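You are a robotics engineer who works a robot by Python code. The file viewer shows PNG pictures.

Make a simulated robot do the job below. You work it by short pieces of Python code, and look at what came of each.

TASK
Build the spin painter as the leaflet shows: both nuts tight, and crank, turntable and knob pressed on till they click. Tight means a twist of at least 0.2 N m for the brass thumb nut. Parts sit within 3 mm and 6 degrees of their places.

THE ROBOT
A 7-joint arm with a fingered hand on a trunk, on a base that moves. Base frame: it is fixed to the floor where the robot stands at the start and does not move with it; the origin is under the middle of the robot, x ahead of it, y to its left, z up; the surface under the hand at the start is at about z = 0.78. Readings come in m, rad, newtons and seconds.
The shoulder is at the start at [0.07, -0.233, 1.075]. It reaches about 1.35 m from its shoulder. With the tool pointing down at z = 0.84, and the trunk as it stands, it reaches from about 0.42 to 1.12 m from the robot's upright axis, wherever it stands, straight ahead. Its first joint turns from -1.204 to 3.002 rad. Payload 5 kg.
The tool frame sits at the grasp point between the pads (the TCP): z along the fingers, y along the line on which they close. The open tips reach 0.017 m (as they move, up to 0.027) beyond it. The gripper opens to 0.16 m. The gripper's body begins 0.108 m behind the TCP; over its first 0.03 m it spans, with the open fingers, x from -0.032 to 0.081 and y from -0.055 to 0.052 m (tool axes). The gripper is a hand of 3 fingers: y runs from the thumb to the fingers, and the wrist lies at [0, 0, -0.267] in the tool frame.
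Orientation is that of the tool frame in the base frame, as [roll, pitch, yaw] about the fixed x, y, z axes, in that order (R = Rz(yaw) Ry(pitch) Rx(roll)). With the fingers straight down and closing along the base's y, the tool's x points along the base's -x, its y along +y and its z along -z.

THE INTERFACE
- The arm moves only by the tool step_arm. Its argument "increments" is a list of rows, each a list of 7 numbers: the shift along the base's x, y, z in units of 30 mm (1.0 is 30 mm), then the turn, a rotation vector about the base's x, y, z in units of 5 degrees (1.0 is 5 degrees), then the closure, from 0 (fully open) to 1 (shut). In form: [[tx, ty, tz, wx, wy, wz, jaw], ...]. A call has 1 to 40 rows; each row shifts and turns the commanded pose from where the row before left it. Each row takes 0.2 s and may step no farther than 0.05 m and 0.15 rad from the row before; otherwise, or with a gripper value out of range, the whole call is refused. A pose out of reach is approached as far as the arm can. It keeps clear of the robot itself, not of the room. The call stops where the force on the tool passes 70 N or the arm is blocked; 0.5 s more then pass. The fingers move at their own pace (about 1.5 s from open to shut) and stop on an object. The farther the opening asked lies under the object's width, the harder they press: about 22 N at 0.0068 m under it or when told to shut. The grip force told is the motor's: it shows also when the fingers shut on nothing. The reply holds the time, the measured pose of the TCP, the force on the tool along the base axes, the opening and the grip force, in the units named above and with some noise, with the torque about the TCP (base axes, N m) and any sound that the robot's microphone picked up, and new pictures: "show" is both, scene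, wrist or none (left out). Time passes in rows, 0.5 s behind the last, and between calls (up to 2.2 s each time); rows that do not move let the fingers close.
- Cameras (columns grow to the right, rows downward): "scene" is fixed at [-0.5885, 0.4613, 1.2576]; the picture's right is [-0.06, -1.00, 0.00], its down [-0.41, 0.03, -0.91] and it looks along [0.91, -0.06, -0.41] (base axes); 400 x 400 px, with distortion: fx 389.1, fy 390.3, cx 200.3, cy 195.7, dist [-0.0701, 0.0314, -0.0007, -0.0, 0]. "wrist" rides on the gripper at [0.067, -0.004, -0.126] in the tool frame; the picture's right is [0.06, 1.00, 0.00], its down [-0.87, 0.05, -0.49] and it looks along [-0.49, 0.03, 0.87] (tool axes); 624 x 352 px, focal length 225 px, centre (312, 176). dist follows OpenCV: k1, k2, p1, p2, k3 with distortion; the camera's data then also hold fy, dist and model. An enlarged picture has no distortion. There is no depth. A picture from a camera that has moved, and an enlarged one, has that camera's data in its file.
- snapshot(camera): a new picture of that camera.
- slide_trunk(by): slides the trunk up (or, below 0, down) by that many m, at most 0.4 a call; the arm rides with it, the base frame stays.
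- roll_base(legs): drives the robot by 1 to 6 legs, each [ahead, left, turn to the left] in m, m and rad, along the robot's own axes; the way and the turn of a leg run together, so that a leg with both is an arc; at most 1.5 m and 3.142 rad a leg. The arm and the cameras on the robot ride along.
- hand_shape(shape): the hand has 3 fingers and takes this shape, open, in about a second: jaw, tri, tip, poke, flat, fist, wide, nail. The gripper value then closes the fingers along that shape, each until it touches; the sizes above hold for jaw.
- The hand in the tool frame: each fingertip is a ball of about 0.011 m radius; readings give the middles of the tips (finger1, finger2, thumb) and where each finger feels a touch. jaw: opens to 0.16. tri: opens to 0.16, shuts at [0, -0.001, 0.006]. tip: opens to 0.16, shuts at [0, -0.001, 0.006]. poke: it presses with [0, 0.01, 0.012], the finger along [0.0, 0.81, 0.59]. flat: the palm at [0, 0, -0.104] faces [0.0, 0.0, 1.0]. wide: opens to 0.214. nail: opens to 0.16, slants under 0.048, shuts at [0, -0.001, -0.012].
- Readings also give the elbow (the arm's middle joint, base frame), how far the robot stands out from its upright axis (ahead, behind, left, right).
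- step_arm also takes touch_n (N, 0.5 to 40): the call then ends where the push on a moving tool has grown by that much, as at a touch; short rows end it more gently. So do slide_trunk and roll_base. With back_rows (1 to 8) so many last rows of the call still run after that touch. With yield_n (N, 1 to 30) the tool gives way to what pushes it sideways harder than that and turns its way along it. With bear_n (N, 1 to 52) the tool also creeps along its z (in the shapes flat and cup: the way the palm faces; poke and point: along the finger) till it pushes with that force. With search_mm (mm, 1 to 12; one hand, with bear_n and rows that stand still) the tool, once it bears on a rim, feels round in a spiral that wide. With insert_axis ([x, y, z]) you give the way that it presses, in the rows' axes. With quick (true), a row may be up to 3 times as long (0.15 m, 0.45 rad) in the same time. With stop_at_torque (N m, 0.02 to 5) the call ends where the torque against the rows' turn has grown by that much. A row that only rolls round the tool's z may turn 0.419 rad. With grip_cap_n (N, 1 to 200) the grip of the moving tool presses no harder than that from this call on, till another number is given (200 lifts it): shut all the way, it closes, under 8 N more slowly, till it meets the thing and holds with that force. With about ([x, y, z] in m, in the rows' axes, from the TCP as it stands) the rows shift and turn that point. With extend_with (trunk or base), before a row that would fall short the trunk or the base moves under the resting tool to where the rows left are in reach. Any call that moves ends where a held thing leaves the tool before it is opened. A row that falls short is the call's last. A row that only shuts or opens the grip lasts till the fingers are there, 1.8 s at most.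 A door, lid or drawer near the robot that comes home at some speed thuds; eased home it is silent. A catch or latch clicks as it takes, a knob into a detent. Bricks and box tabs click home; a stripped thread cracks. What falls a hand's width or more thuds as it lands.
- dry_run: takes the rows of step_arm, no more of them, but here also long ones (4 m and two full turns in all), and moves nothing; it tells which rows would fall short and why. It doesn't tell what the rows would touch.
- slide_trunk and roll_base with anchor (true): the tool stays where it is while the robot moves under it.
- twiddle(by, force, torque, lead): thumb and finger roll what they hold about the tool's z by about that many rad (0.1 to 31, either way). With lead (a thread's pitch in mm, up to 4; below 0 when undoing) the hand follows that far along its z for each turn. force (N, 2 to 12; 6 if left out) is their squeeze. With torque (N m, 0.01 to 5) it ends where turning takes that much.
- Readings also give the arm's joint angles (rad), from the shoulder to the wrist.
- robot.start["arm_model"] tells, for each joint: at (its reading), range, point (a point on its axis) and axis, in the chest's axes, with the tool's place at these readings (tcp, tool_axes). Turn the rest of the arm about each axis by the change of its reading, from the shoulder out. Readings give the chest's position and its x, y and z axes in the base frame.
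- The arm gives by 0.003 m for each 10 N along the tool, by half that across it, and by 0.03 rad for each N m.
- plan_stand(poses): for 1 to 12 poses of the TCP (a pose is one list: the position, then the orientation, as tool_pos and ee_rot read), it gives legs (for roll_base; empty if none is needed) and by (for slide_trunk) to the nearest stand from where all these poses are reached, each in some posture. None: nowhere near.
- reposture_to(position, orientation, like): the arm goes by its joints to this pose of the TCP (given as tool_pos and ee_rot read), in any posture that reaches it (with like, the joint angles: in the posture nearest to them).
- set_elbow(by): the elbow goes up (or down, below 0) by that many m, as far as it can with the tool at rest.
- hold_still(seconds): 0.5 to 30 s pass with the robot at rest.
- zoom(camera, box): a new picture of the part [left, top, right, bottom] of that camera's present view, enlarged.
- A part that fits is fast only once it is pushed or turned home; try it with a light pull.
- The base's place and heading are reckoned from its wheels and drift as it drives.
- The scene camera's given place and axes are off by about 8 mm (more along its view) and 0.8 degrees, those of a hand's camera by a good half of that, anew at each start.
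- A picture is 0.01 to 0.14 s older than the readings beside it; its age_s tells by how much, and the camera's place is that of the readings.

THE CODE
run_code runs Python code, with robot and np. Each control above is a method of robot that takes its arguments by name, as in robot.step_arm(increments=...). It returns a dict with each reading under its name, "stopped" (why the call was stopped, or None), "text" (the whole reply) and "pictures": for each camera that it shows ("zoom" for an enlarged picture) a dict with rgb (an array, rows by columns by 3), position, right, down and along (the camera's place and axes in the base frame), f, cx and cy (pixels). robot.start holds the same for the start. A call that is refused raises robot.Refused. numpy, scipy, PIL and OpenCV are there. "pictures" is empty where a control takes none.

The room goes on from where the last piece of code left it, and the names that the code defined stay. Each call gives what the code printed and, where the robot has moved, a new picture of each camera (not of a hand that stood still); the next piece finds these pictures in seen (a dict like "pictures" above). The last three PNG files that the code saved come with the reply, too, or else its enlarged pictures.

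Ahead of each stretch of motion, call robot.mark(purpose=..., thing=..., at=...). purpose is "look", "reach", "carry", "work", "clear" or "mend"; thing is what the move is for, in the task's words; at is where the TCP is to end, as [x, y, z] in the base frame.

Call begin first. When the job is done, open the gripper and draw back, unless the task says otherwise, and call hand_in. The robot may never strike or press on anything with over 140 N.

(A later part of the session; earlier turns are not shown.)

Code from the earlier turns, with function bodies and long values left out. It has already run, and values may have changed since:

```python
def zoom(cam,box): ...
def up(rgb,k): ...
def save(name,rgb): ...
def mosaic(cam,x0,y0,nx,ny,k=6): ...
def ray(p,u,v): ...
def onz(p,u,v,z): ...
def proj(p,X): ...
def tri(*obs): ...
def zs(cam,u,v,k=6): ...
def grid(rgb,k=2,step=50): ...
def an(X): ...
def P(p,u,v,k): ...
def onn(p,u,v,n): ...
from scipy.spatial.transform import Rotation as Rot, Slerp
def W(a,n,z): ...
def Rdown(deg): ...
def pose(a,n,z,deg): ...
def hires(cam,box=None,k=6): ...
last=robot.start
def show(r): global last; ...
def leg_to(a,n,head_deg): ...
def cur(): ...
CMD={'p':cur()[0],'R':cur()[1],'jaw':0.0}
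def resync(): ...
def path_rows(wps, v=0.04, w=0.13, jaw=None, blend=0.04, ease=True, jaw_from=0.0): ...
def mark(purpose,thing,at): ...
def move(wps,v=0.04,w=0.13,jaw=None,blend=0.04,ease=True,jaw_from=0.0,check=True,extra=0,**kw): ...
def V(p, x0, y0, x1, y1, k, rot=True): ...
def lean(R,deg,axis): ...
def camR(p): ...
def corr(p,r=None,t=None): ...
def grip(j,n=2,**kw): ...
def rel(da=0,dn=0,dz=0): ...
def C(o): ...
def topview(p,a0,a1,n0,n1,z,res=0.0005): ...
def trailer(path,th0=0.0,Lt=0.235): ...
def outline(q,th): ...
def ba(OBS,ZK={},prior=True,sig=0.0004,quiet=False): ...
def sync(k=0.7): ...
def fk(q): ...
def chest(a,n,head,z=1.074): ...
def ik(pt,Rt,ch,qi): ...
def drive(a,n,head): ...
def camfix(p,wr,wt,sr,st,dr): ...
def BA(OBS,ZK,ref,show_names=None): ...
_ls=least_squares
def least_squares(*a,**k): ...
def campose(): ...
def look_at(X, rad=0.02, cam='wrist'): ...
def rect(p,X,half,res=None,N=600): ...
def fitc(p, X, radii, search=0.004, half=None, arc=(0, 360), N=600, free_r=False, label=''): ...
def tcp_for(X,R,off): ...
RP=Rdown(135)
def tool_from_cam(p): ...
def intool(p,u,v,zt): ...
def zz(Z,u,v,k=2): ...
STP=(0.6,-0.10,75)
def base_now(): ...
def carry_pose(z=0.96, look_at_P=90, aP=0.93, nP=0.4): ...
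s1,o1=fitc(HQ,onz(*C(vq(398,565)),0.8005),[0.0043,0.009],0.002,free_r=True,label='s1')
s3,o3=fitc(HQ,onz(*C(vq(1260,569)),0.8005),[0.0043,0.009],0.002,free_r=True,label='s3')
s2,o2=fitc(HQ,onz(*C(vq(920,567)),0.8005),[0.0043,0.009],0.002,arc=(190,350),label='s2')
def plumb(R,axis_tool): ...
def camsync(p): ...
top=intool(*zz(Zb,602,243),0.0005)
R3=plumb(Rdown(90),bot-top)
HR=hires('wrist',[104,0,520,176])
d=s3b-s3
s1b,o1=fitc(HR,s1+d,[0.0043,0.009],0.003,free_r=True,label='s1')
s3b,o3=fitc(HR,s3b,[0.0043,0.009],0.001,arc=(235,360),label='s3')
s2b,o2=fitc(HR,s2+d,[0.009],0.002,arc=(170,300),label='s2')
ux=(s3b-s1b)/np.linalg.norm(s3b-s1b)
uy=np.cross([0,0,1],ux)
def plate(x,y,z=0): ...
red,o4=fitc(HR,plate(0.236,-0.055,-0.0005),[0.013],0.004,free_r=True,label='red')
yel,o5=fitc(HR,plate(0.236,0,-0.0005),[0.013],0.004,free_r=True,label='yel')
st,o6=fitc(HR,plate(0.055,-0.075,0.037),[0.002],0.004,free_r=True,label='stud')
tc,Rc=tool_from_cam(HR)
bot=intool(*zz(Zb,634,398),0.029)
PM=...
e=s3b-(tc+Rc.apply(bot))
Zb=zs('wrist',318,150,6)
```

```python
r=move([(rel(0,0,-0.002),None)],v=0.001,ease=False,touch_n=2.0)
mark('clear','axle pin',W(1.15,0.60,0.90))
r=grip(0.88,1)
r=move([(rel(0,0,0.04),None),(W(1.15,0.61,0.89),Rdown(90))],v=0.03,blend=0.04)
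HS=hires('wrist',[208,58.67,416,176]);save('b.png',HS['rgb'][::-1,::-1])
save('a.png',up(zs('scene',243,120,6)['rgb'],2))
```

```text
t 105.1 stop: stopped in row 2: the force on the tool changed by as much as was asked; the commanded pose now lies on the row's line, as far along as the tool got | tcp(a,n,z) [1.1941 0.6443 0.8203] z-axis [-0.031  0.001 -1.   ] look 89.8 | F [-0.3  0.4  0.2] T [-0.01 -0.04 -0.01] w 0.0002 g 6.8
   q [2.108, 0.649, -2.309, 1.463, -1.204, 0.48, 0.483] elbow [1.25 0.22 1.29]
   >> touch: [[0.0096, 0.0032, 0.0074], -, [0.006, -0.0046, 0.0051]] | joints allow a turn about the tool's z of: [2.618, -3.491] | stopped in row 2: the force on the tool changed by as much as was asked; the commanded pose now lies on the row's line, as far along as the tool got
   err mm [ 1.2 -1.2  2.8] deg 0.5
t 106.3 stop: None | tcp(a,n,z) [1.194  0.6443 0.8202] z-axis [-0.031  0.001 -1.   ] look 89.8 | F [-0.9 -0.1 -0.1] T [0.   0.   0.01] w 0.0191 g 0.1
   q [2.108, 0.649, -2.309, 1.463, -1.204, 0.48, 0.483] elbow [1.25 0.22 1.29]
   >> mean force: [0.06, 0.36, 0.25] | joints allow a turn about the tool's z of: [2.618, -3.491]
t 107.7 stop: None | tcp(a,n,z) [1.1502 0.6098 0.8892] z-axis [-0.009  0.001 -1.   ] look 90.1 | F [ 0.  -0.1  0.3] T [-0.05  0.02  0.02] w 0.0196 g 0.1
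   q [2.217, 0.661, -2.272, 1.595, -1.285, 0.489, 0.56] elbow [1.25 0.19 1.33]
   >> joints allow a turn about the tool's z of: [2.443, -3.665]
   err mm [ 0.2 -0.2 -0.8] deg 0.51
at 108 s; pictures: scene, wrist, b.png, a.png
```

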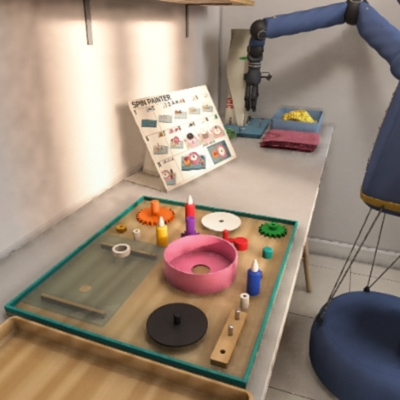

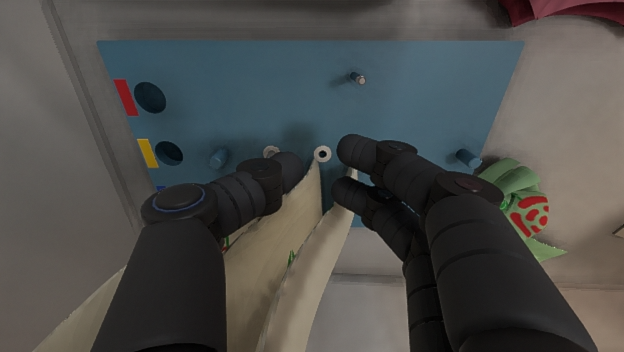

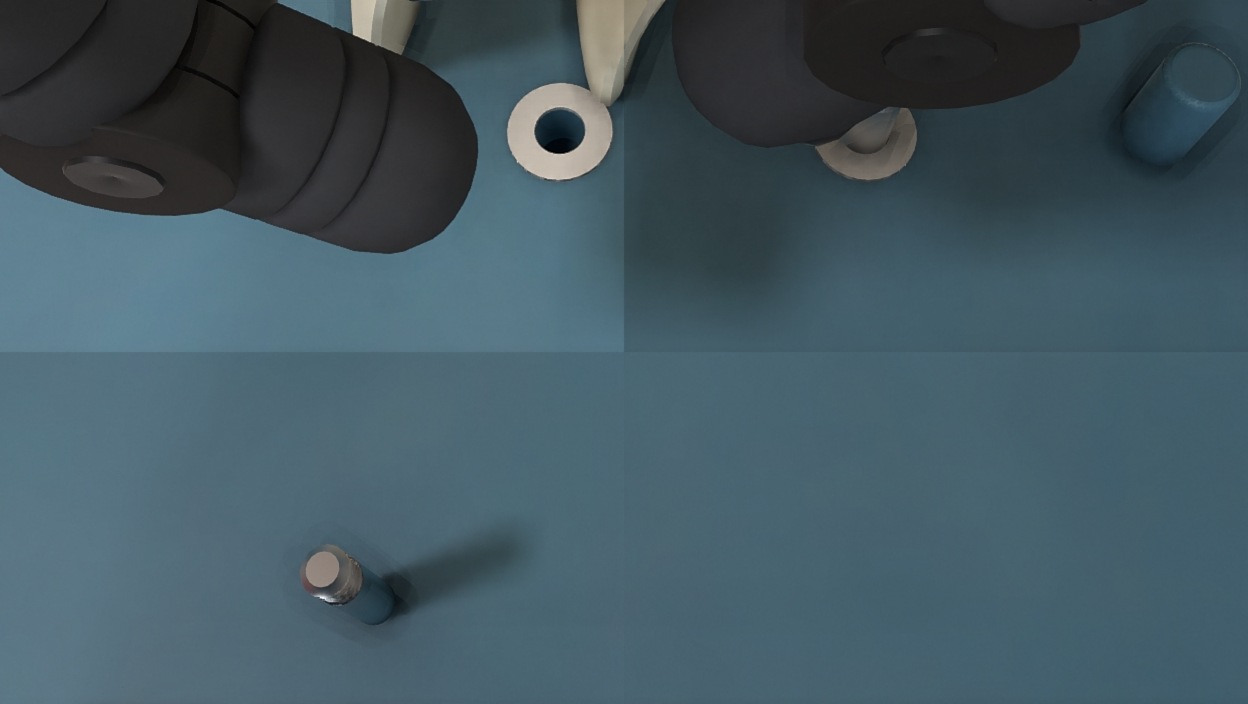

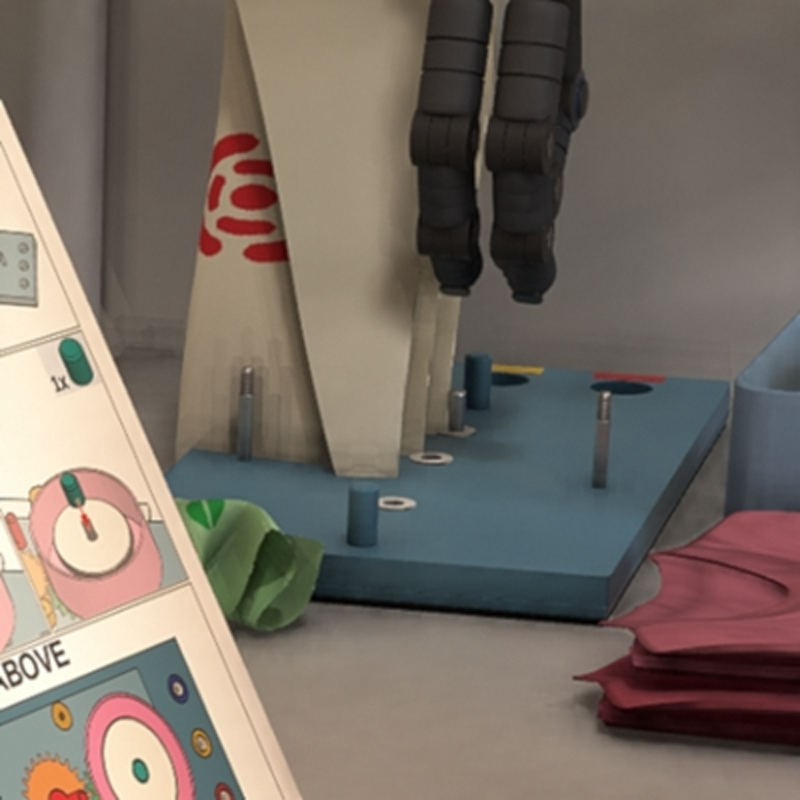

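```python
def to_tray(stand,tcp,R,jaw=None,z=0.96,via=None):
    sync(); cp,cR=carry_pose(z)
    move(([via] if via is not None else [])+[(cp,cR)],blend=0.08,jaw=jaw)
    drive(*stand)
    p=CMD['p'].copy(); mid=np.r_[p[:2]+(tcp[:2]-p[:2])*0.75,max(tcp[2]+0.04,0.925)]
    return move([(mid,R),(tcp,R)],blend=0.08,extra=1)
POFF=np.array([0.0073,0.0008,0])
pinB=W(-0.2536,0.2987,0.818)
mark('reach','axle pin',tcp_for(pinB,RP,POFF))
STT=(0.06,-0.19,112)
r=to_tray(STT,tcp_for(pinB,RP,POFF)+[0,0,0.04],RP,jaw=0.88)
Z=look_at(pinB,0.015);pB,o=fitc(Z,pinB,[0.0028],0.008,label='pin');save('a.png',o);save('b.png',Z['rgb'][::-1,::-1])
```

```text
t 110.6 stop: None | tcp(a,n,z) [0.9298 0.3976 0.9603] z-axis [-0.002 -0.002 -1.   ] look 89.6 | F [-0.7  0.5 -0.2] T [-0.01  0.   -0.04] w 0.0197 g 0.1
   q [2.447, 0.703, -2.084, 2.251, -1.243, 0.559, 1.213] elbow [1.25 0.11 1.41]
   >> joints allow a turn about the tool's z of: [1.745, -4.189]
   err mm [-2.2  0.7  0.3] deg 0.15
t 113.8 stop: None | tcp(a,n,z) [0.0289 0.4018 0.9606] z-axis [-0.002 -0.004 -1.   ] look 126.6 | F [-1.  -0.2 -0.2] T [0.02 0.03 0.01] w 0.0197 g 0.1
   q [2.449, 0.705, -2.084, 2.251, -1.243, 0.559, 1.213] elbow [0.45 0.36 1.41]
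   base [ 0.0608 -0.1981] 111.8
t 116.3 stop: None | tcp(a,n,z) [-0.2608  0.3035  0.8584] z-axis [ 0.004  0.003 -1.   ] look 134.9 | F [ 0.6 -0.4  0.2] T [-0.   -0.02 -0.03] w 0.0197 g 0.1
   q [2.189, 0.155, -1.948, 2.025, -1.066, 0.429, 1.463] elbow [0.13 0.4  1.39]
   >> joints allow a turn about the tool's z of: [1.571, -4.712]
   err mm [-2.6 -1.   0.4] deg 0.29
  fit pin [-0.2476  0.2974  0.818 ] off mm [ 6.  -1.3] score 0.65 r x1.000
at 116 s; pictures: scene, wrist, a.png, b.png
```

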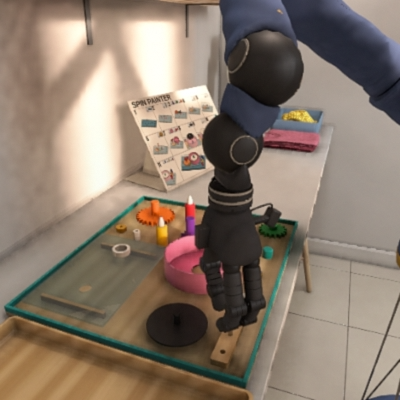

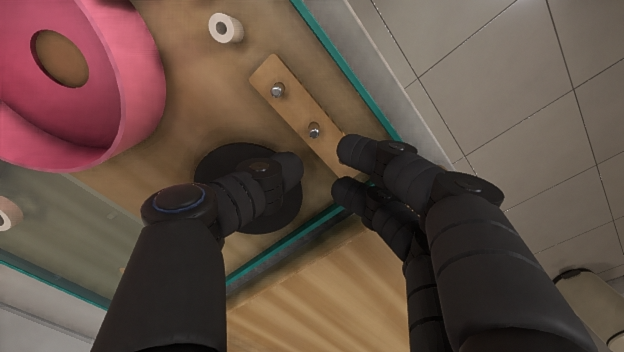

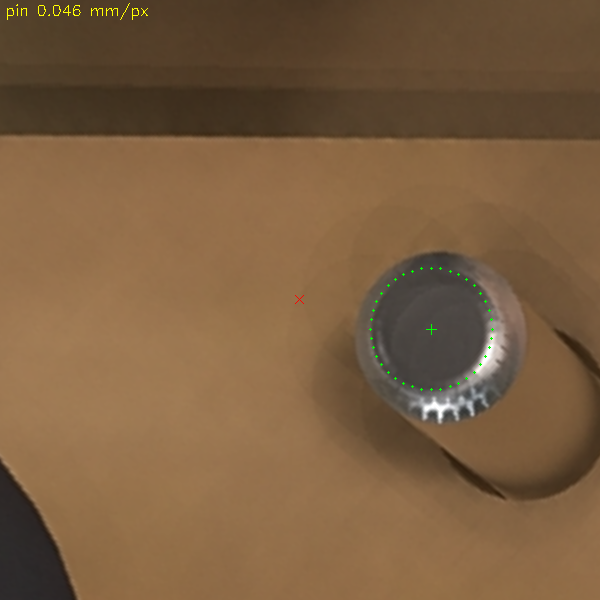

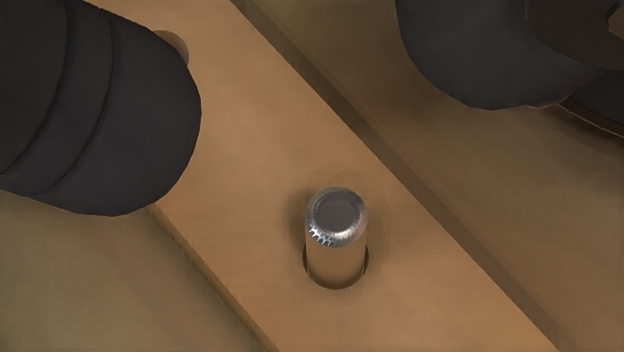

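```python
def toolpt(p,X):
    t,R=tool_from_cam(p); return R.inv().apply(X-t)
def pin_down(pB):
    t,R=tool_from_cam(Z);CMD['p'],CMD['R']=t,R
    tgt=tcp_for(pB,RP,POFF);tgt[2]=0.8188
    r=move([(np.r_[tgt[:2],0.835],RP),(tgt,RP)],v=0.012,jaw=0.915,blend=0.02,extra=1)
    Z2=zs('wrist',318,165,6);t,R=tool_from_cam(Z2)
    p2,o=fitc(Z2,np.r_[pB[:2],0.8168],[0.0039],0.004,label='pin');print('in tool',toolpt(Z2,p2))
    save('a.png',o);save('b.png',up(Z2['rgb'][::-1,::-1],2));return p2,Z2
p2,Z2=pin_down(pB)
```

```text
t 118.1 stop: None | tcp(a,n,z) [-0.2516  0.3027  0.8197] z-axis [ 0.004 -0.    -1.   ] look 135.5 | F [-0.1  0.2  0.3] T [ 0.02  0.01 -0.01] w 0.0131 g 0.0
   q [2.138, 0.155, -1.97, 2.046, -1.054, 0.363, 1.463] elbow [0.12 0.42 1.36]
   >> joints allow a turn about the tool's z of: [1.571, -4.712]
   err mm [ 0.6 -0.4  0.9] deg 0.56
  fit pin [-0.2469  0.2991  0.8168] off mm [0.7 1.7] score 0.51 r x1.000
in tool [0.0073 0.0012 0.0026]
at 118 s; pictures: scene, wrist, a.png, b.png
```

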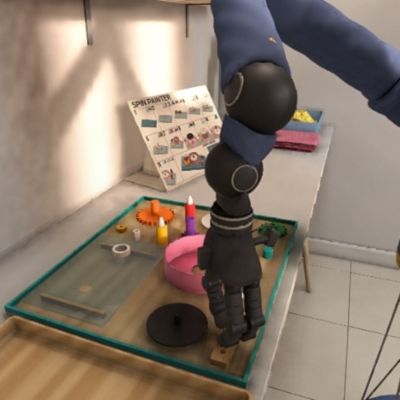

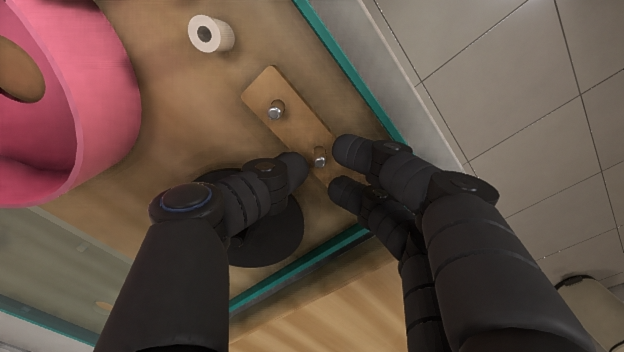

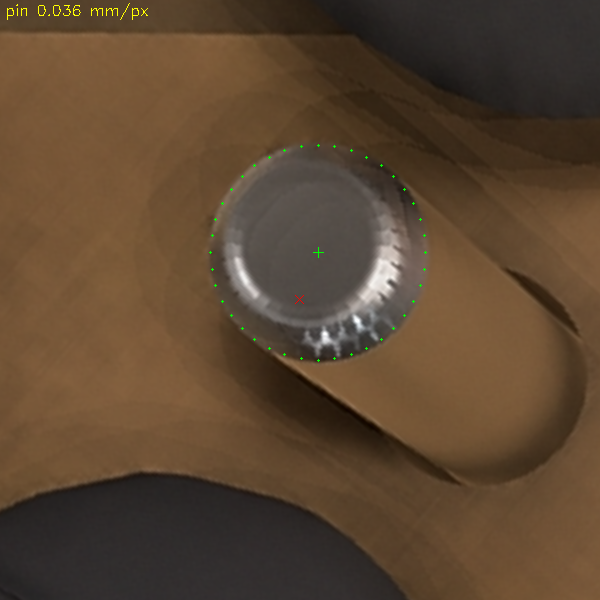

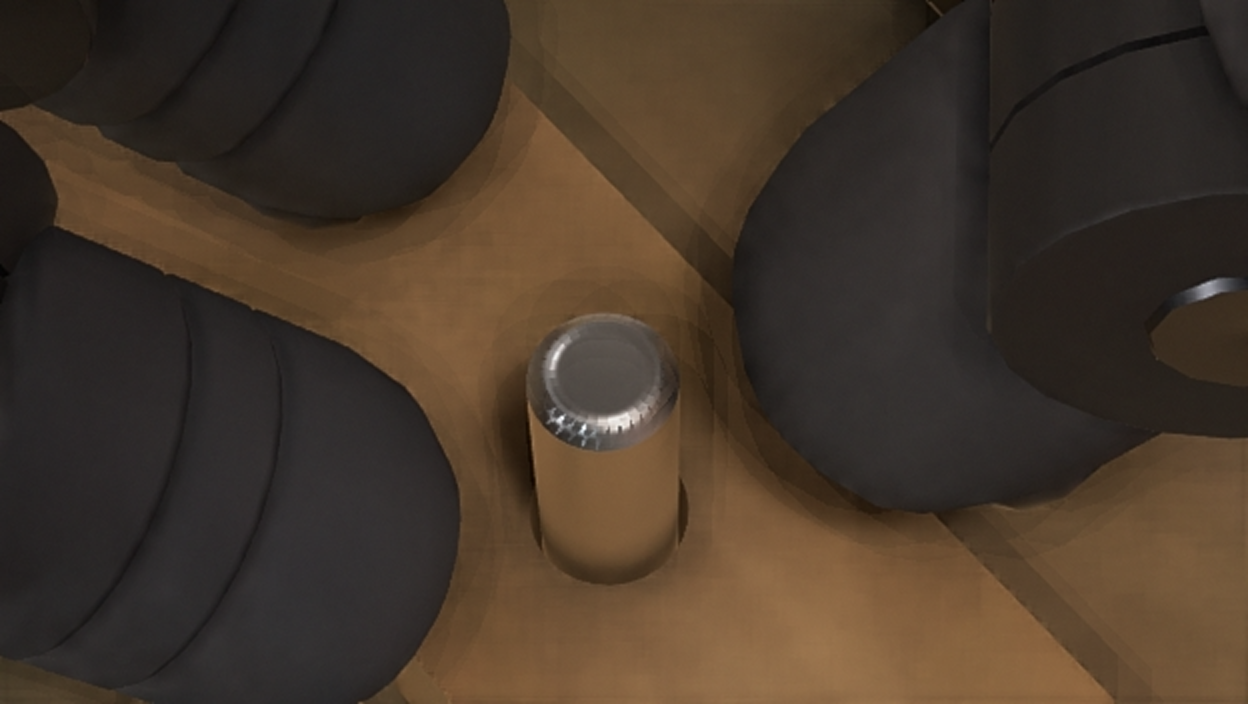

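```python
r=move([(rel(0,0,-0.0008),None)],v=0.004,check=False)
r=grip(1.0,3,grip_cap_n=7);print(r['fingertips'])
assert r['grasp_force']>4 and 'touch' in r
PS={'s1':s1b.copy(),'ux':ux.copy()}
def plate(x,y=0,z=0):
    if isinstance(x,str): x,y,z=np.array(PM[x])+[0,y,z]
    return PS['s1']+x*PS['ux']+y*np.cross([0,0,1],PS['ux'])+np.array([0,0,z])
def to_plate(tcp,R,lift=0.075,z=0.96,slow=0.03,vs=0.01,look_at_P=90,v=0.04):
    sync(); cp,cR=carry_pose(z,look_at_P)
    if slow: move([(rel(0,0,slow),None)],v=vs,ease=False,check=False)
    move([(rel(0.005,0,lift),None),(cp,cR)],blend=0.08,v=v)
    drive(*STP)
    p=CMD['p'].copy(); mid=np.r_[p[:2]+(tcp[:2]-p[:2])*0.78,max(tcp[2]+0.035,min(z,0.925))]
    return move([(mid,R),(tcp,R)],blend=0.06,extra=1,v=v)
mark('carry','axle pin',plate('s2')+[0,0,0.02])
r=to_plate(tcp_for(plate('s2')+[0,0,0.02],Rdown(90),[0.0073,0.0005,0.029]),Rdown(90),slow=0.02)
HQ=hires('wrist',[208,100,520,217.33])
save('a.png',HQ['rgb'][::-1,::-1])
Zb=zs('wrist',318,150,6);save('b.png',up(Zb['rgb'][::-1,::-1],2))
```

```text
t 118.9 stop: None | tcp(a,n,z) [-0.253   0.3019  0.8182] z-axis [ 0.002 -0.001 -1.   ] look 135.5 | F [-0.7 -0.2  1.9] T [ 0.01  0.08 -0.01] w 0.0131 g 0.1
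   q [2.142, 0.154, -1.976, 2.047, -1.045, 0.363, 1.464] elbow [0.12 0.42 1.36]
   >> touch: [-, [-0.0148, 0.0149, 0.0193], -] | joints allow a turn about the tool's z of: [1.571, -4.712]
   err mm [-0.8 -1.2  0.2] deg 0.53
t 120.2 stop: None | tcp(a,n,z) [-0.2521  0.3037  0.8191] z-axis [ 0.005  0.002 -1.   ] look 135.5 | F [1.2 2.4 2.2] T [ 0.07 -0.07  0.1 ] w 0.0024 g 5.1
   q [2.143, 0.152, -1.976, 2.046, -1.049, 0.363, 1.464] elbow [0.12 0.41 1.37]
   >> mean force: [0.6, 0.41, 2.03] | touch: [[0.0088, 0.0007, 0.0068], -, [0.0067, -0.0177, 0.018]] | joints allow a turn about the tool's z of: [1.571, -4.712]
[[0.0148, 0.0087, 0.0057], [-0.0149, 0.005, 0.0047], [-0.0003, -0.0159, 0.0052]]
t 121.0 stop: None | tcp(a,n,z) [-0.253   0.3014  0.8382] z-axis [ 0.002 -0.001 -1.   ] look 135.5 | F [ 1.4 -0.1  0.6] T [ 0.02  0.03 -0.02] w 0.0016 g 3.0
   q [2.162, 0.161, -1.957, 2.044, -1.061, 0.393, 1.461] elbow [0.13 0.41 1.37]
   >> touch: [[0.0089, 0.0023, 0.0047], -, [0.0054, -0.0046, 0.0054]] | joints allow a turn about the tool's z of: [1.571, -4.712]
   err mm [-0.8 -2.1 -0.6] deg 0.22
t 123.7 stop: None | tcp(a,n,z) [0.0267 0.399  0.9601] z-axis [-0.007 -0.004 -1.   ] look 126.7 | F [0.1 0.2 0. ] T [-0.04  0.04 -0.02] w 0.0 g 3.4
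   q [2.442, 0.705, -2.072, 2.253, -1.244, 0.559, 1.218] elbow [0.45 0.36 1.41]
   >> touch: [[0.009, 0.0023, 0.0058], -, [0.0033, -0.0041, 0.0049]] | joints allow a turn about the tool's z of: [1.745, -4.189]
   err mm [-0.3 -1.2  0.1] deg 0.44
t 127.5 stop: None | tcp(a,n,z) [0.9327 0.39   0.9599] z-axis [-0.004 -0.001 -1.   ] look 89.0 | F [-0.5  0.2  0. ] T [ 0.01 -0.02 -0.01] w 0.0 g 3.1
   q [2.442, 0.702, -2.072, 2.253, -1.244, 0.559, 1.22] elbow [1.25 0.1  1.4 ]
   >> touch: [[0.0085, 0.0018, 0.0067], -, [0.0037, -0.0043, 0.0051]]
   base [ 0.5924 -0.1022] 74.2
t 131.0 stop: None | tcp(a,n,z) [1.1427 0.6412 0.8489] z-axis [ 0.004  0.002 -1.   ] look 90.0 | F [ 1.4 -0.2 -1.1] T [0.   0.   0.01] w 0.0 g 2.6
   q [2.169, 0.574, -2.332, 1.527, -1.187, 0.499, 0.586] elbow [1.22 0.22 1.33]
   >> touch: [[0.0092, 0.0018, 0.0058], -, [0.0035, -0.005, 0.0042]] | joints allow a turn about the tool's z of: [2.443, -3.665]
   err mm [ 1.1 -0.1 -0.6] deg 0.24
at 131 s; pictures: scene, wrist, a.png, b.png
```

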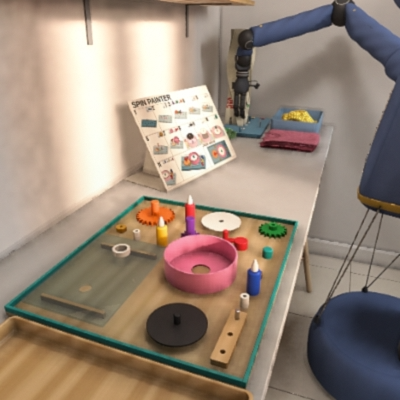

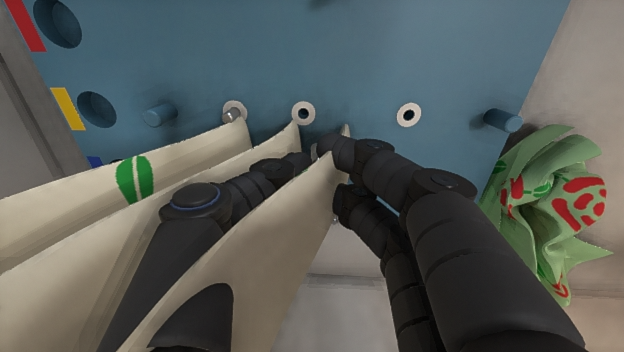

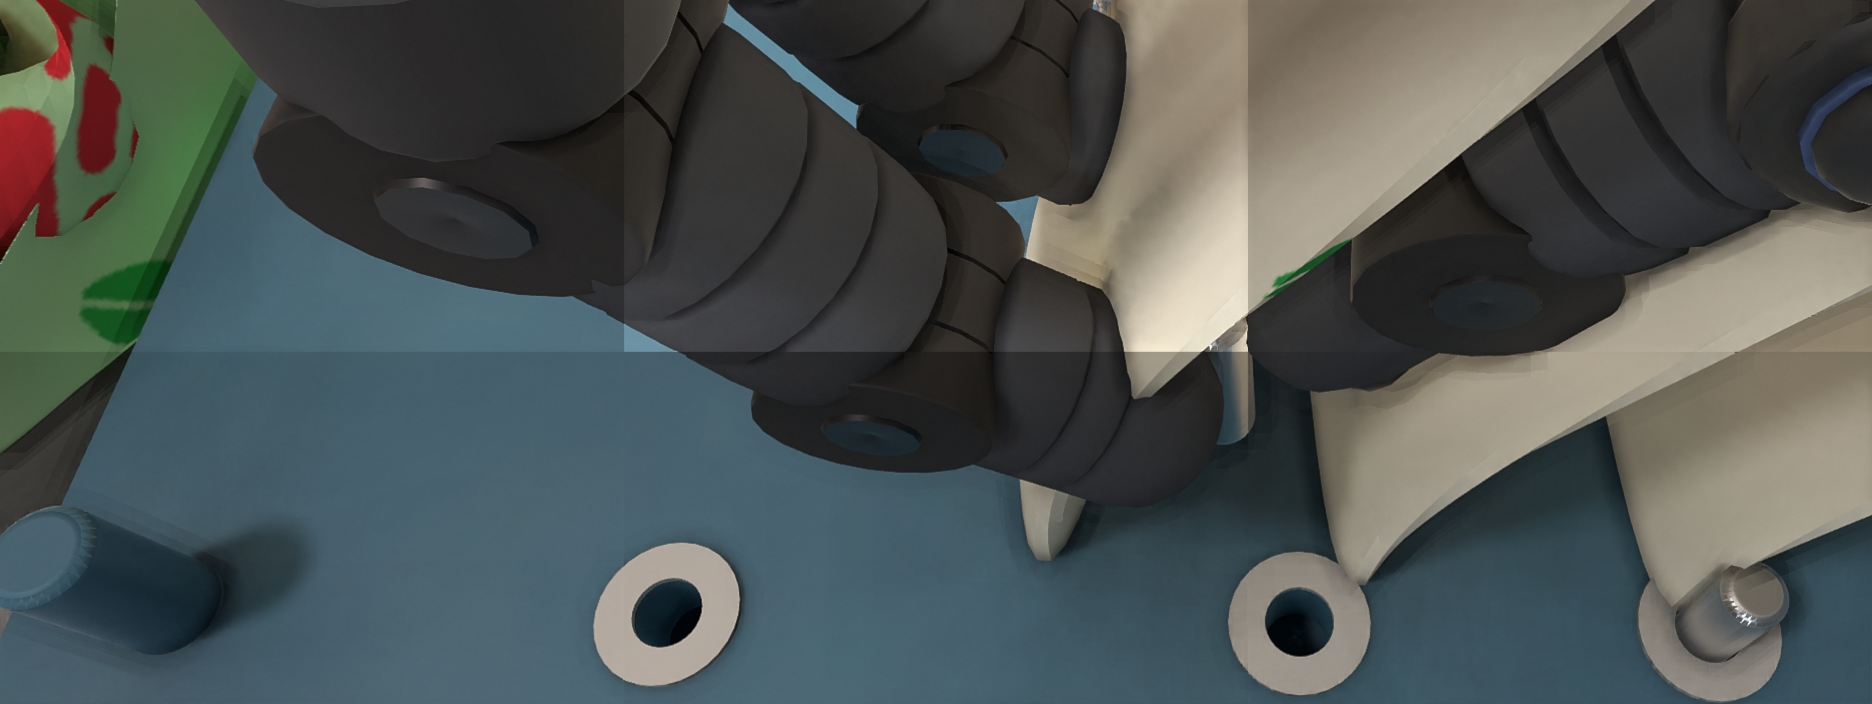

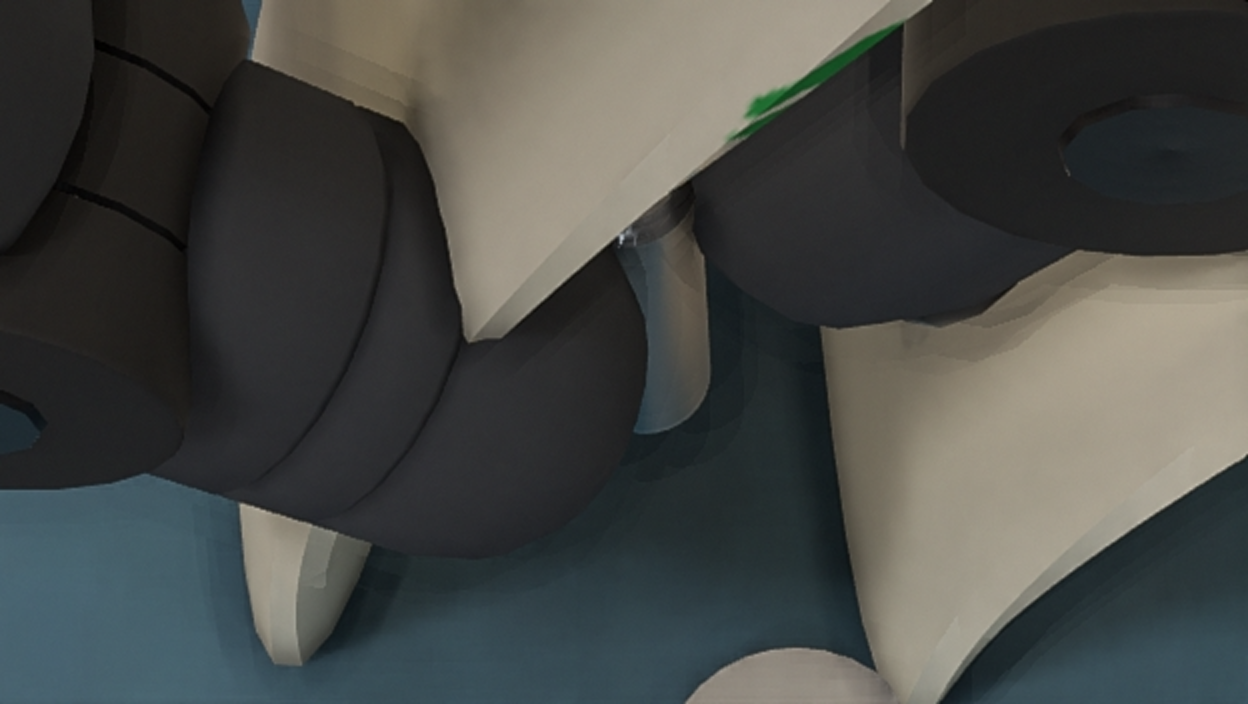

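```python
h,w=HQ['rgb'].shape[:2]; vq=V(HQ,0,0,w,h,1)
TRUE={'s1':W(1.058,0.635,0.8005),'ang':3.9}
DR={'th':0.0,'t':np.zeros(3)}
def Wp(a,n,z): return Rot.from_euler('z',DR['th']).apply(W(a,n,z))+DR['t']
def anp(X): return an(Rot.from_euler('z',-DR['th']).apply(np.array(X)-DR['t']))
def set_plate(A_,nameA,B_,nameB,drift=True):
    pa,pb=np.array(PM[nameA]),np.array(PM[nameB]); d=(B_-A_)[:2]; m=(pb-pa)[:2]
    ang=np.arctan2(d[1],d[0])-np.arctan2(m[1],m[0]); PS['ux']=np.array([np.cos(ang),np.sin(ang),0]);uy=np.cross([0,0,1],PS['ux'])
    s=A_-pa[0]*PS['ux']-pa[1]*uy; s[2]=0.8005; PS['s1']=s
    if drift:
        DR['th']=ang-np.radians(TRUE['ang']-24.5); DR['t']=s-Rot.from_euler('z',DR['th']).apply(TRUE['s1'])
    print('  plate s1',an(s),'angle %.2f'%(np.degrees(ang)+24.5),'scale %.4f'%(np.linalg.norm(d)/np.linalg.norm(m)))
def plate(x,y=0,z=0):
    if isinstance(x,str): x,y,z=np.array(PM[x])+[0,y,z]
    return PS['s1']+x*PS['ux']+y*np.cross([0,0,1],PS['ux'])+np.array([0,0,z])
def reset_plate():
    PS['s1']=Rot.from_euler('z',DR['th']).apply(TRUE['s1'])+DR['t'];a=np.radians(TRUE['ang']-24.5)+DR['th'];PS['ux']=np.array([np.cos(a),np.sin(a),0])
def leg_to(a,n,head_deg):
    x,y,th=last['robot x, y, heading']
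    d=Wp(a,n,0)[:2]-np.array([x,y]); c,s=np.cos(th),np.sin(th)
    d=np.array([c*d[0]+s*d[1],-s*d[0]+c*d[1]]); T=np.radians(head_deg-24.5)+DR['th']-th
    if abs(T)>1e-3:
        M=np.array([[np.sin(T),-(1-np.cos(T))],[1-np.cos(T),np.sin(T)]])/T; d=np.linalg.solve(M,d)
    return [float(d[0]),float(d[1]),float(T)]
def base_now():
    x,y,th=last['robot x, y, heading'];b=anp([x,y,0]);return b[0],b[1],np.degrees(th-DR['th'])+24.5
def Rp(deg): return Rdown(deg+np.degrees(DR['th']))
def carry_pose(z=0.96,look_at_P=90,aP=0.93,nP=0.40):
    a,n,h=base_now(); d=np.array([aP-STP[0],nP-STP[1]]); t=np.radians(h-STP[2])
    d=np.array([[np.cos(t),-np.sin(t)],[np.sin(t),np.cos(t)]])@d
    return Wp(a+d[0],n+d[1],z),Rp(look_at_P+h-STP[2])
s1,o1=fitc(HQ,onz(*C(vq(667,613)),0.8005),[0.0043,0.009],0.001,label='s1')
s2,o2=fitc(HQ,onz(*C(vq(1299,623)),0.8005),[0.0043,0.009],0.001,label='s2')
set_plate(s2,'s2',s1,'s1');print('true base',base_now())
print('pin3 top',an(onz(*C(vq(1757,592)),0.818)),an(plate('s3')))
bot=intool(*zz(Zb,647,376),0.029);print('bot',bot)
save('a.png',np.hstack([o1,o2]))
```

```text
fit s1 [1.0768 0.6141 0.8005] off mm [-0.1  0.1] score 0.83 r x1.000
  fit s2 [1.1557 0.6179 0.8005] off mm [-0.   0.2] score 0.78 r x1.000
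  plate s1 [1.0758 0.614  0.8005] angle 2.81 scale 0.9885
true base (np.float64(0.5879452585720998), np.float64(-0.09025265723287225), np.float64(75.2649523716197))
pin3 top [1.2072 0.6201 0.818 ] [1.2077 0.6205 0.8005]
bot [ 0.006  -0.0008  0.029 ]
at 131 s; pictures: a.png
```

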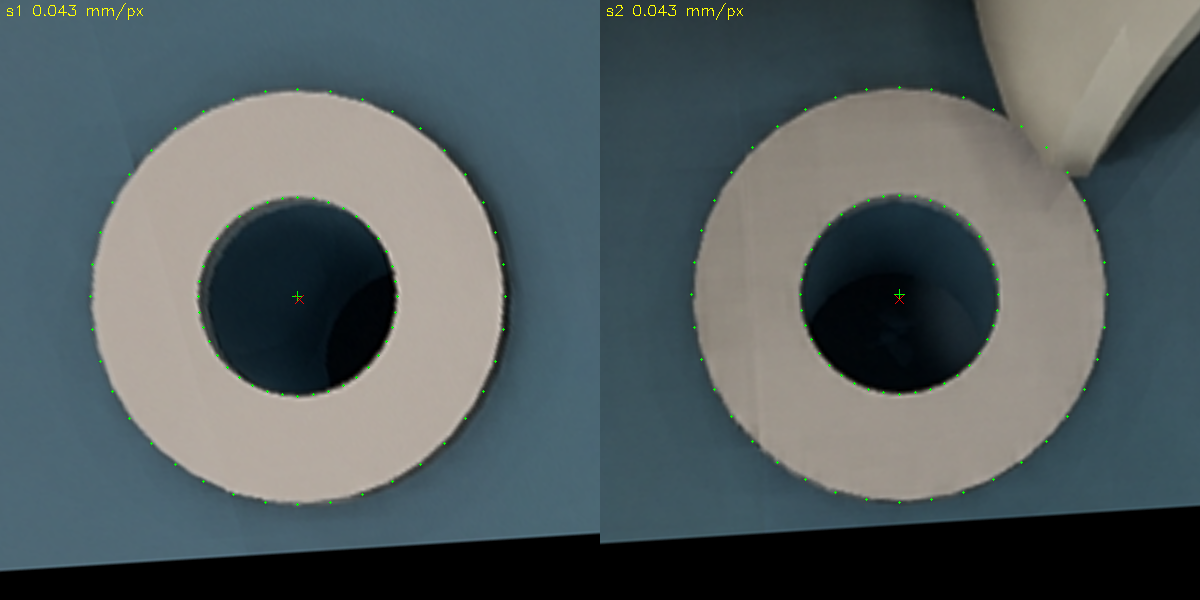

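```python
def locate(p,feats,drift=True):
    # feats: name -> point fitted on an assumed level; solves the plate's x,y,z,yaw from the rays
    o=corr(p)['position']; names=list(feats); D=np.array([(feats[n]-o)/np.linalg.norm(feats[n]-o) for n in names]); M=np.array([PM[n] for n in names])
    def res(x):
        X=Rot.from_euler('z',x[3]).apply(M)+x[:3]-o
        return np.r_[(X-D*(X*D).sum(1)[:,None]).ravel()/0.00015,(x[2]-0.8005)/0.002]
    s=_ls(res,np.r_[PS['s1'][:2],0.8005,np.arctan2(PS['ux'][1],PS['ux'][0])],x_scale=0.001);x=s.x
    PS['s1']=x[:3].copy();PS['ux']=np.array([np.cos(x[3]),np.sin(x[3]),0])
    if drift:
        DR['th']=x[3]-np.radians(TRUE['ang']-24.5); DR['t']=x[:3]-Rot.from_euler('z',DR['th']).apply(TRUE['s1']);DR['t'][2]=0
    print('  plate s1',an(x[:3]),'angle %.2f'%(np.degrees(x[3])+24.5),'res mm',(np.linalg.norm(s.fun[:-1].reshape(-1,3),axis=1)*0.15).round(2))
locate(HQ,{'s1':s1,'s2':s2})
CMD['p'],CMD['R']=tool_from_cam(HQ)
R3=Rdown(90)
r=move([(tcp_for(plate('s2')+[0,0,0.005],R3,bot),R3)],v=0.012,extra=1)
def check_pin(name,other,arc=(225,370)):
    global Zb,HR
    HR=hires('wrist',[208,100,520,158.67]) if other=='s1' else hires('wrist',[52,100,364,158.67])
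    Zb=zs('wrist',318,150,6);save('b.png',up(Zb['rgb'][::-1,::-1],2))
    a,o1=fitc(HR,plate(name),[0.009],0.004,arc=arc,label=name)
    b,o2=fitc(HR,plate(other),[0.009],0.004,arc=(180,400),label=other)
    save('a.png',np.hstack([o1,o2]));locate(HR,{name:a,other:b},False)
check_pin('s2','s1')
```

```text
plate s1 [1.0759 0.6145 0.7986] angle 2.81 res mm [0.02 0.02]
t 132.2 stop: None | tcp(a,n,z) [1.1534 0.6217 0.8351] z-axis [-0.004 -0.001 -1.   ] look 90.1 | F [ 0.7 -0.2  0.4] T [-0.02  0.    0.03] w 0.0 g 3.4
   q [2.14, 0.635, -2.278, 1.56, -1.229, 0.452, 0.565] elbow [1.25 0.21 1.3 ]
   >> touch: [[0.0091, 0.0017, 0.0062], -, [0.0043, -0.0046, 0.005]] | joints allow a turn about the tool's z of: [2.443, -3.665]
   err mm [-1.6 -2.7  2.5] deg 0.23
  fit s2 [1.155  0.6166 0.7986] off mm [-0.9 -1.8] score 0.74 r x1.000
  fit s1 [1.0743 0.6127 0.7986] off mm [-1.6 -1.7] score 0.86 r x1.000
  plate s1 [1.0751 0.6122 0.8002] angle 2.74 res mm [0. 0.]
at 132 s; pictures: scene, wrist, b.png, a.png
```

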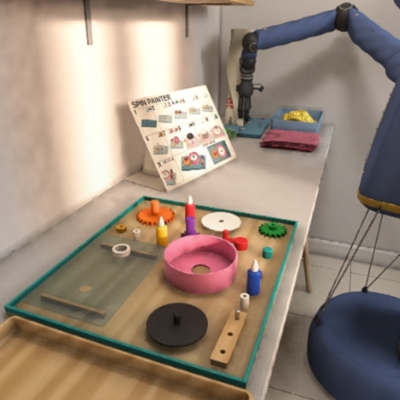

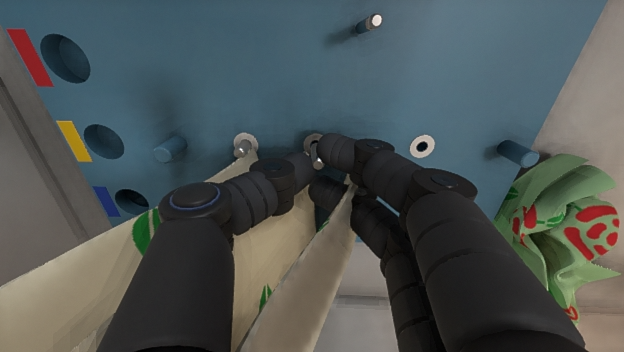

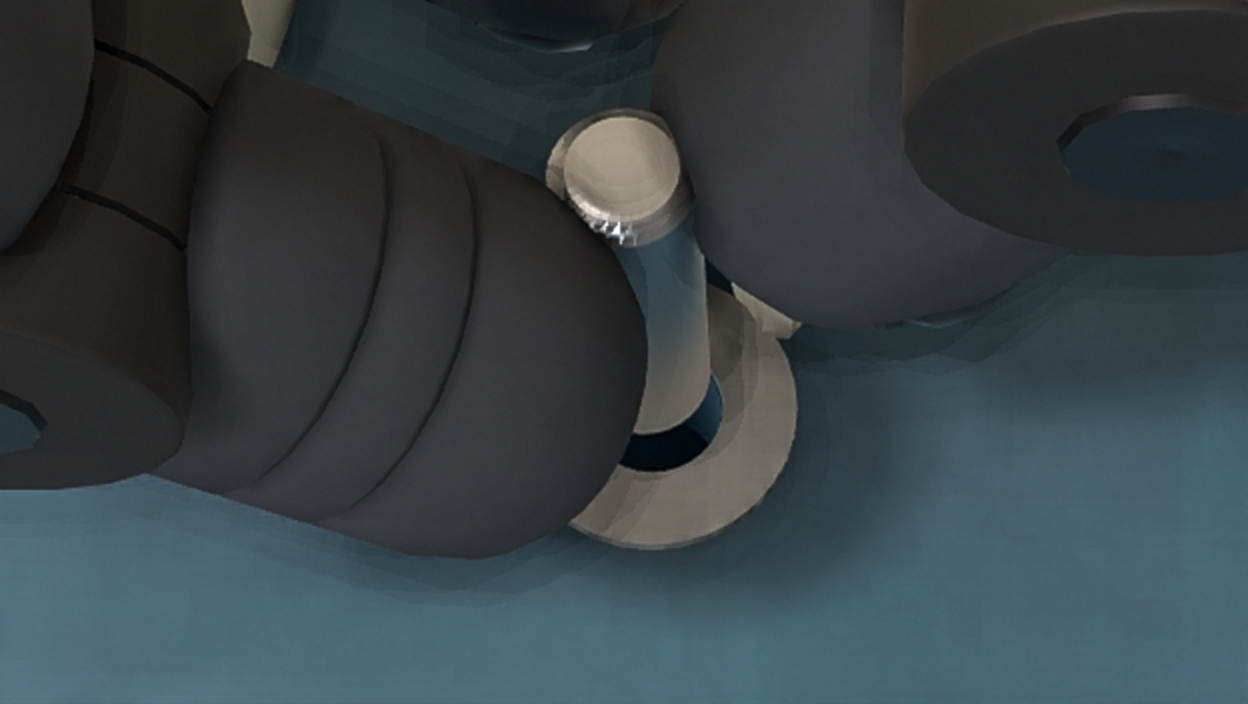

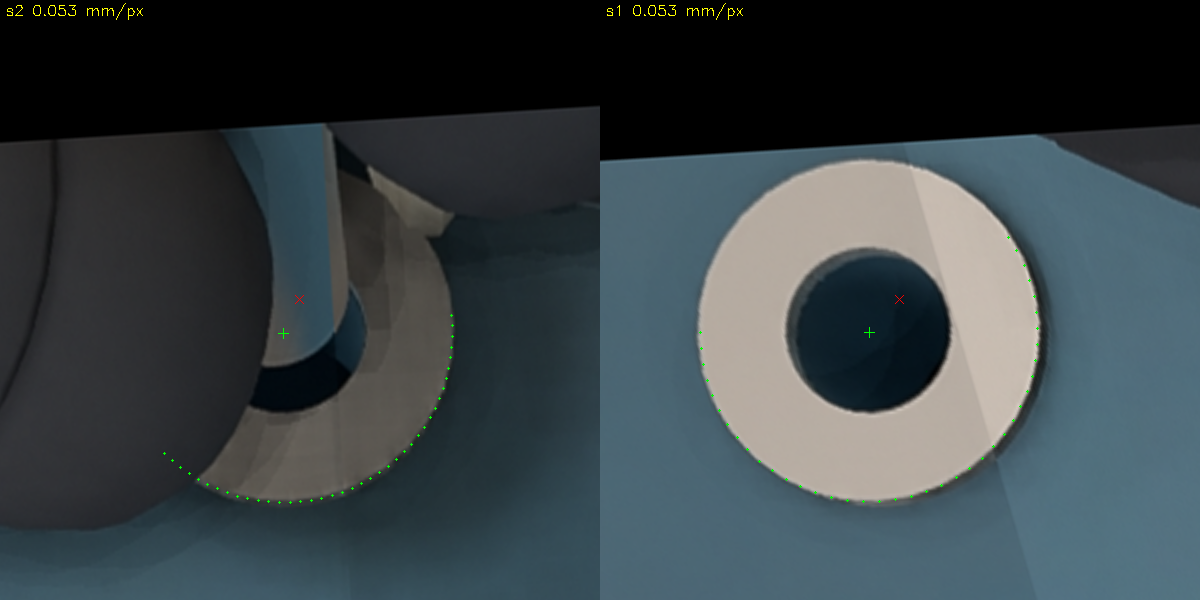

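```python
def pin_in(name,botpx,zb):
    bot=intool(*zz(Zb,*botpx),zb); tc,Rc=tool_from_cam(HR); CMD['p'],CMD['R']=tc,Rc
    X=tc+Rc.apply(bot); e=plate(name)-X; h=-e[2]; e[2]=0; print('off mm',(an(e)*1000).round(1),'height',round(h*1000,1))
    dz=plate(name)[2]+0.0195-tc[2]
    mark('work','axle pin',tc+e+[0,0,dz])
    return move([(tc+e+[0,0,-0.0015],None),(tc+e+[0,0,dz],None)],v=0.0025,blend=0,ease=False,touch_n=3.0)
r=pin_in('s2',(647,376),0.030)
Zb=zs('wrist',318,150,6);save('b.png',up(Zb['rgb'][::-1,::-1],2))
```

```text
off mm [ 0.3 -0.4  0. ] height 4.3
t 133.8 stop: None | tcp(a,n,z) [1.1531 0.6213 0.8196] z-axis [-0.004 -0.001 -1.   ] look 90.1 | F [-1.5  0.4  0.3] T [-0.04 -0.02 -0.03] w 0.0 g 3.0
   q [2.121, 0.639, -2.276, 1.564, -1.218, 0.436, 0.571] elbow [1.25 0.21 1.29]
   >> touch: [[0.0089, 0.0015, 0.0062], -, [0.0041, -0.005, 0.0049]] | joints allow a turn about the tool's z of: [2.443, -3.665]
   err mm [-1.4 -0.3 -0.1] deg 0.28
at 134 s; pictures: scene, wrist, b.png
```

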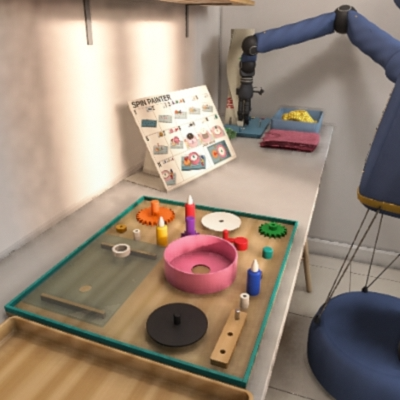

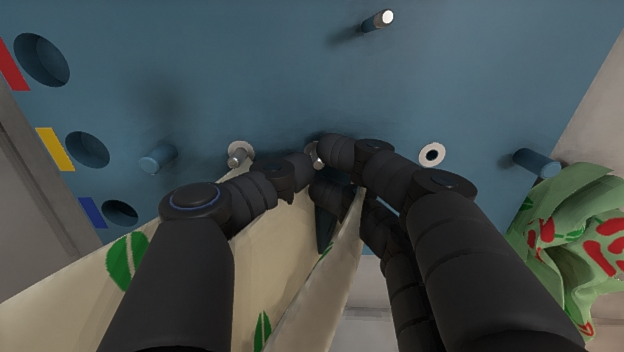

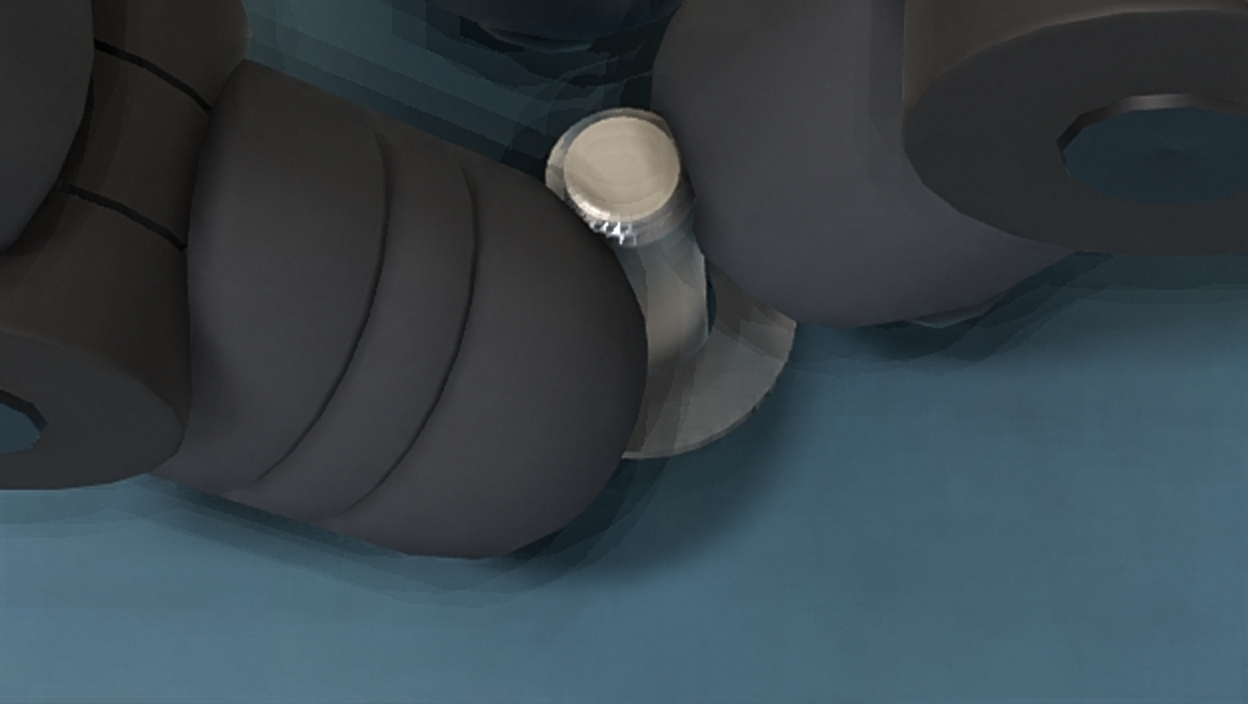

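```python
mark('clear','axle pin',CMD['p']+[0,0,0.05])
r=grip(0.88,1)
pinA=Wp(-0.2125,0.2987,0.818);RP=Rp(135)
mark('reach','axle pin',tcp_for(pinA,RP,POFF))
STT=(0.09,-0.19,112)
r=to_tray(STT,tcp_for(pinA,RP,POFF)+[0,0,0.04],RP,jaw=0.88,via=(rel(0,0,0.09),None))
Z=look_at(pinA,0.025);pB,o=fitc(Z,pinA+[0,0,-0.0012],[0.0039],0.018,label='pin');save('a.png',o);save('b.png',Z['rgb'][::-1,::-1])
```

```text
t 135.0 stop: None | tcp(a,n,z) [1.1531 0.6212 0.8198] z-axis [-0.004 -0.001 -1.   ] look 90.0 | F [ 0.5 -0.3 -0.1] T [0.   0.02 0.01] w 0.018 g 0.0
   q [2.121, 0.639, -2.276, 1.564, -1.218, 0.436, 0.571] elbow [1.25 0.21 1.29]
   >> mean force: [-0.17, 0.12, -0.01] | joints allow a turn about the tool's z of: [2.443, -3.665]
t 138.0 stop: None | tcp(a,n,z) [0.9308 0.3921 0.9619] z-axis [ 0.002  0.002 -1.   ] look 89.4 | F [-0.  -0.2 -0.1] T [0.01 0.   0.01] w 0.0181 g 0.0
   q [2.442, 0.695, -2.07, 2.25, -1.244, 0.555, 1.216] elbow [1.24 0.1  1.4 ]
   >> joints allow a turn about the tool's z of: [1.745, -4.189]
   err mm [ 1.6 -0.9  1.9] deg 0.26
t 141.3 stop: None | tcp(a,n,z) [0.0713 0.4036 0.9615] z-axis [ 0.001  0.003 -1.   ] look 125.9 | F [-0.5  0.3 -0.6] T [ 0.   -0.01  0.02] w 0.0181 g 0.0
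   q [2.442, 0.695, -2.07, 2.25, -1.244, 0.557, 1.216] elbow [0.5  0.36 1.41]
   base [ 0.1037 -0.1955] 110.5
t 144.3 stop: None | tcp(a,n,z) [-0.206   0.3083  0.8575] z-axis [ 0.001  0.003 -1.   ] look 133.8 | F [-0.4  0.6  0.4] T [ 0.03 -0.03 -0.03] w 0.0181 g 0.0
   q [2.182, 0.168, -1.932, 2.046, -1.075, 0.421, 1.471] elbow [0.18 0.41 1.38]
   >> joints allow a turn about the tool's z of: [1.571, -4.712]
   err mm [-0.8  0.1 -0.5] deg 0.19
  fit pin [-0.1991  0.2996  0.8168] off mm [ 1.6 -2.8] score 0.71 r x1.000
at 144 s; pictures: scene, wrist, a.png, b.png
```

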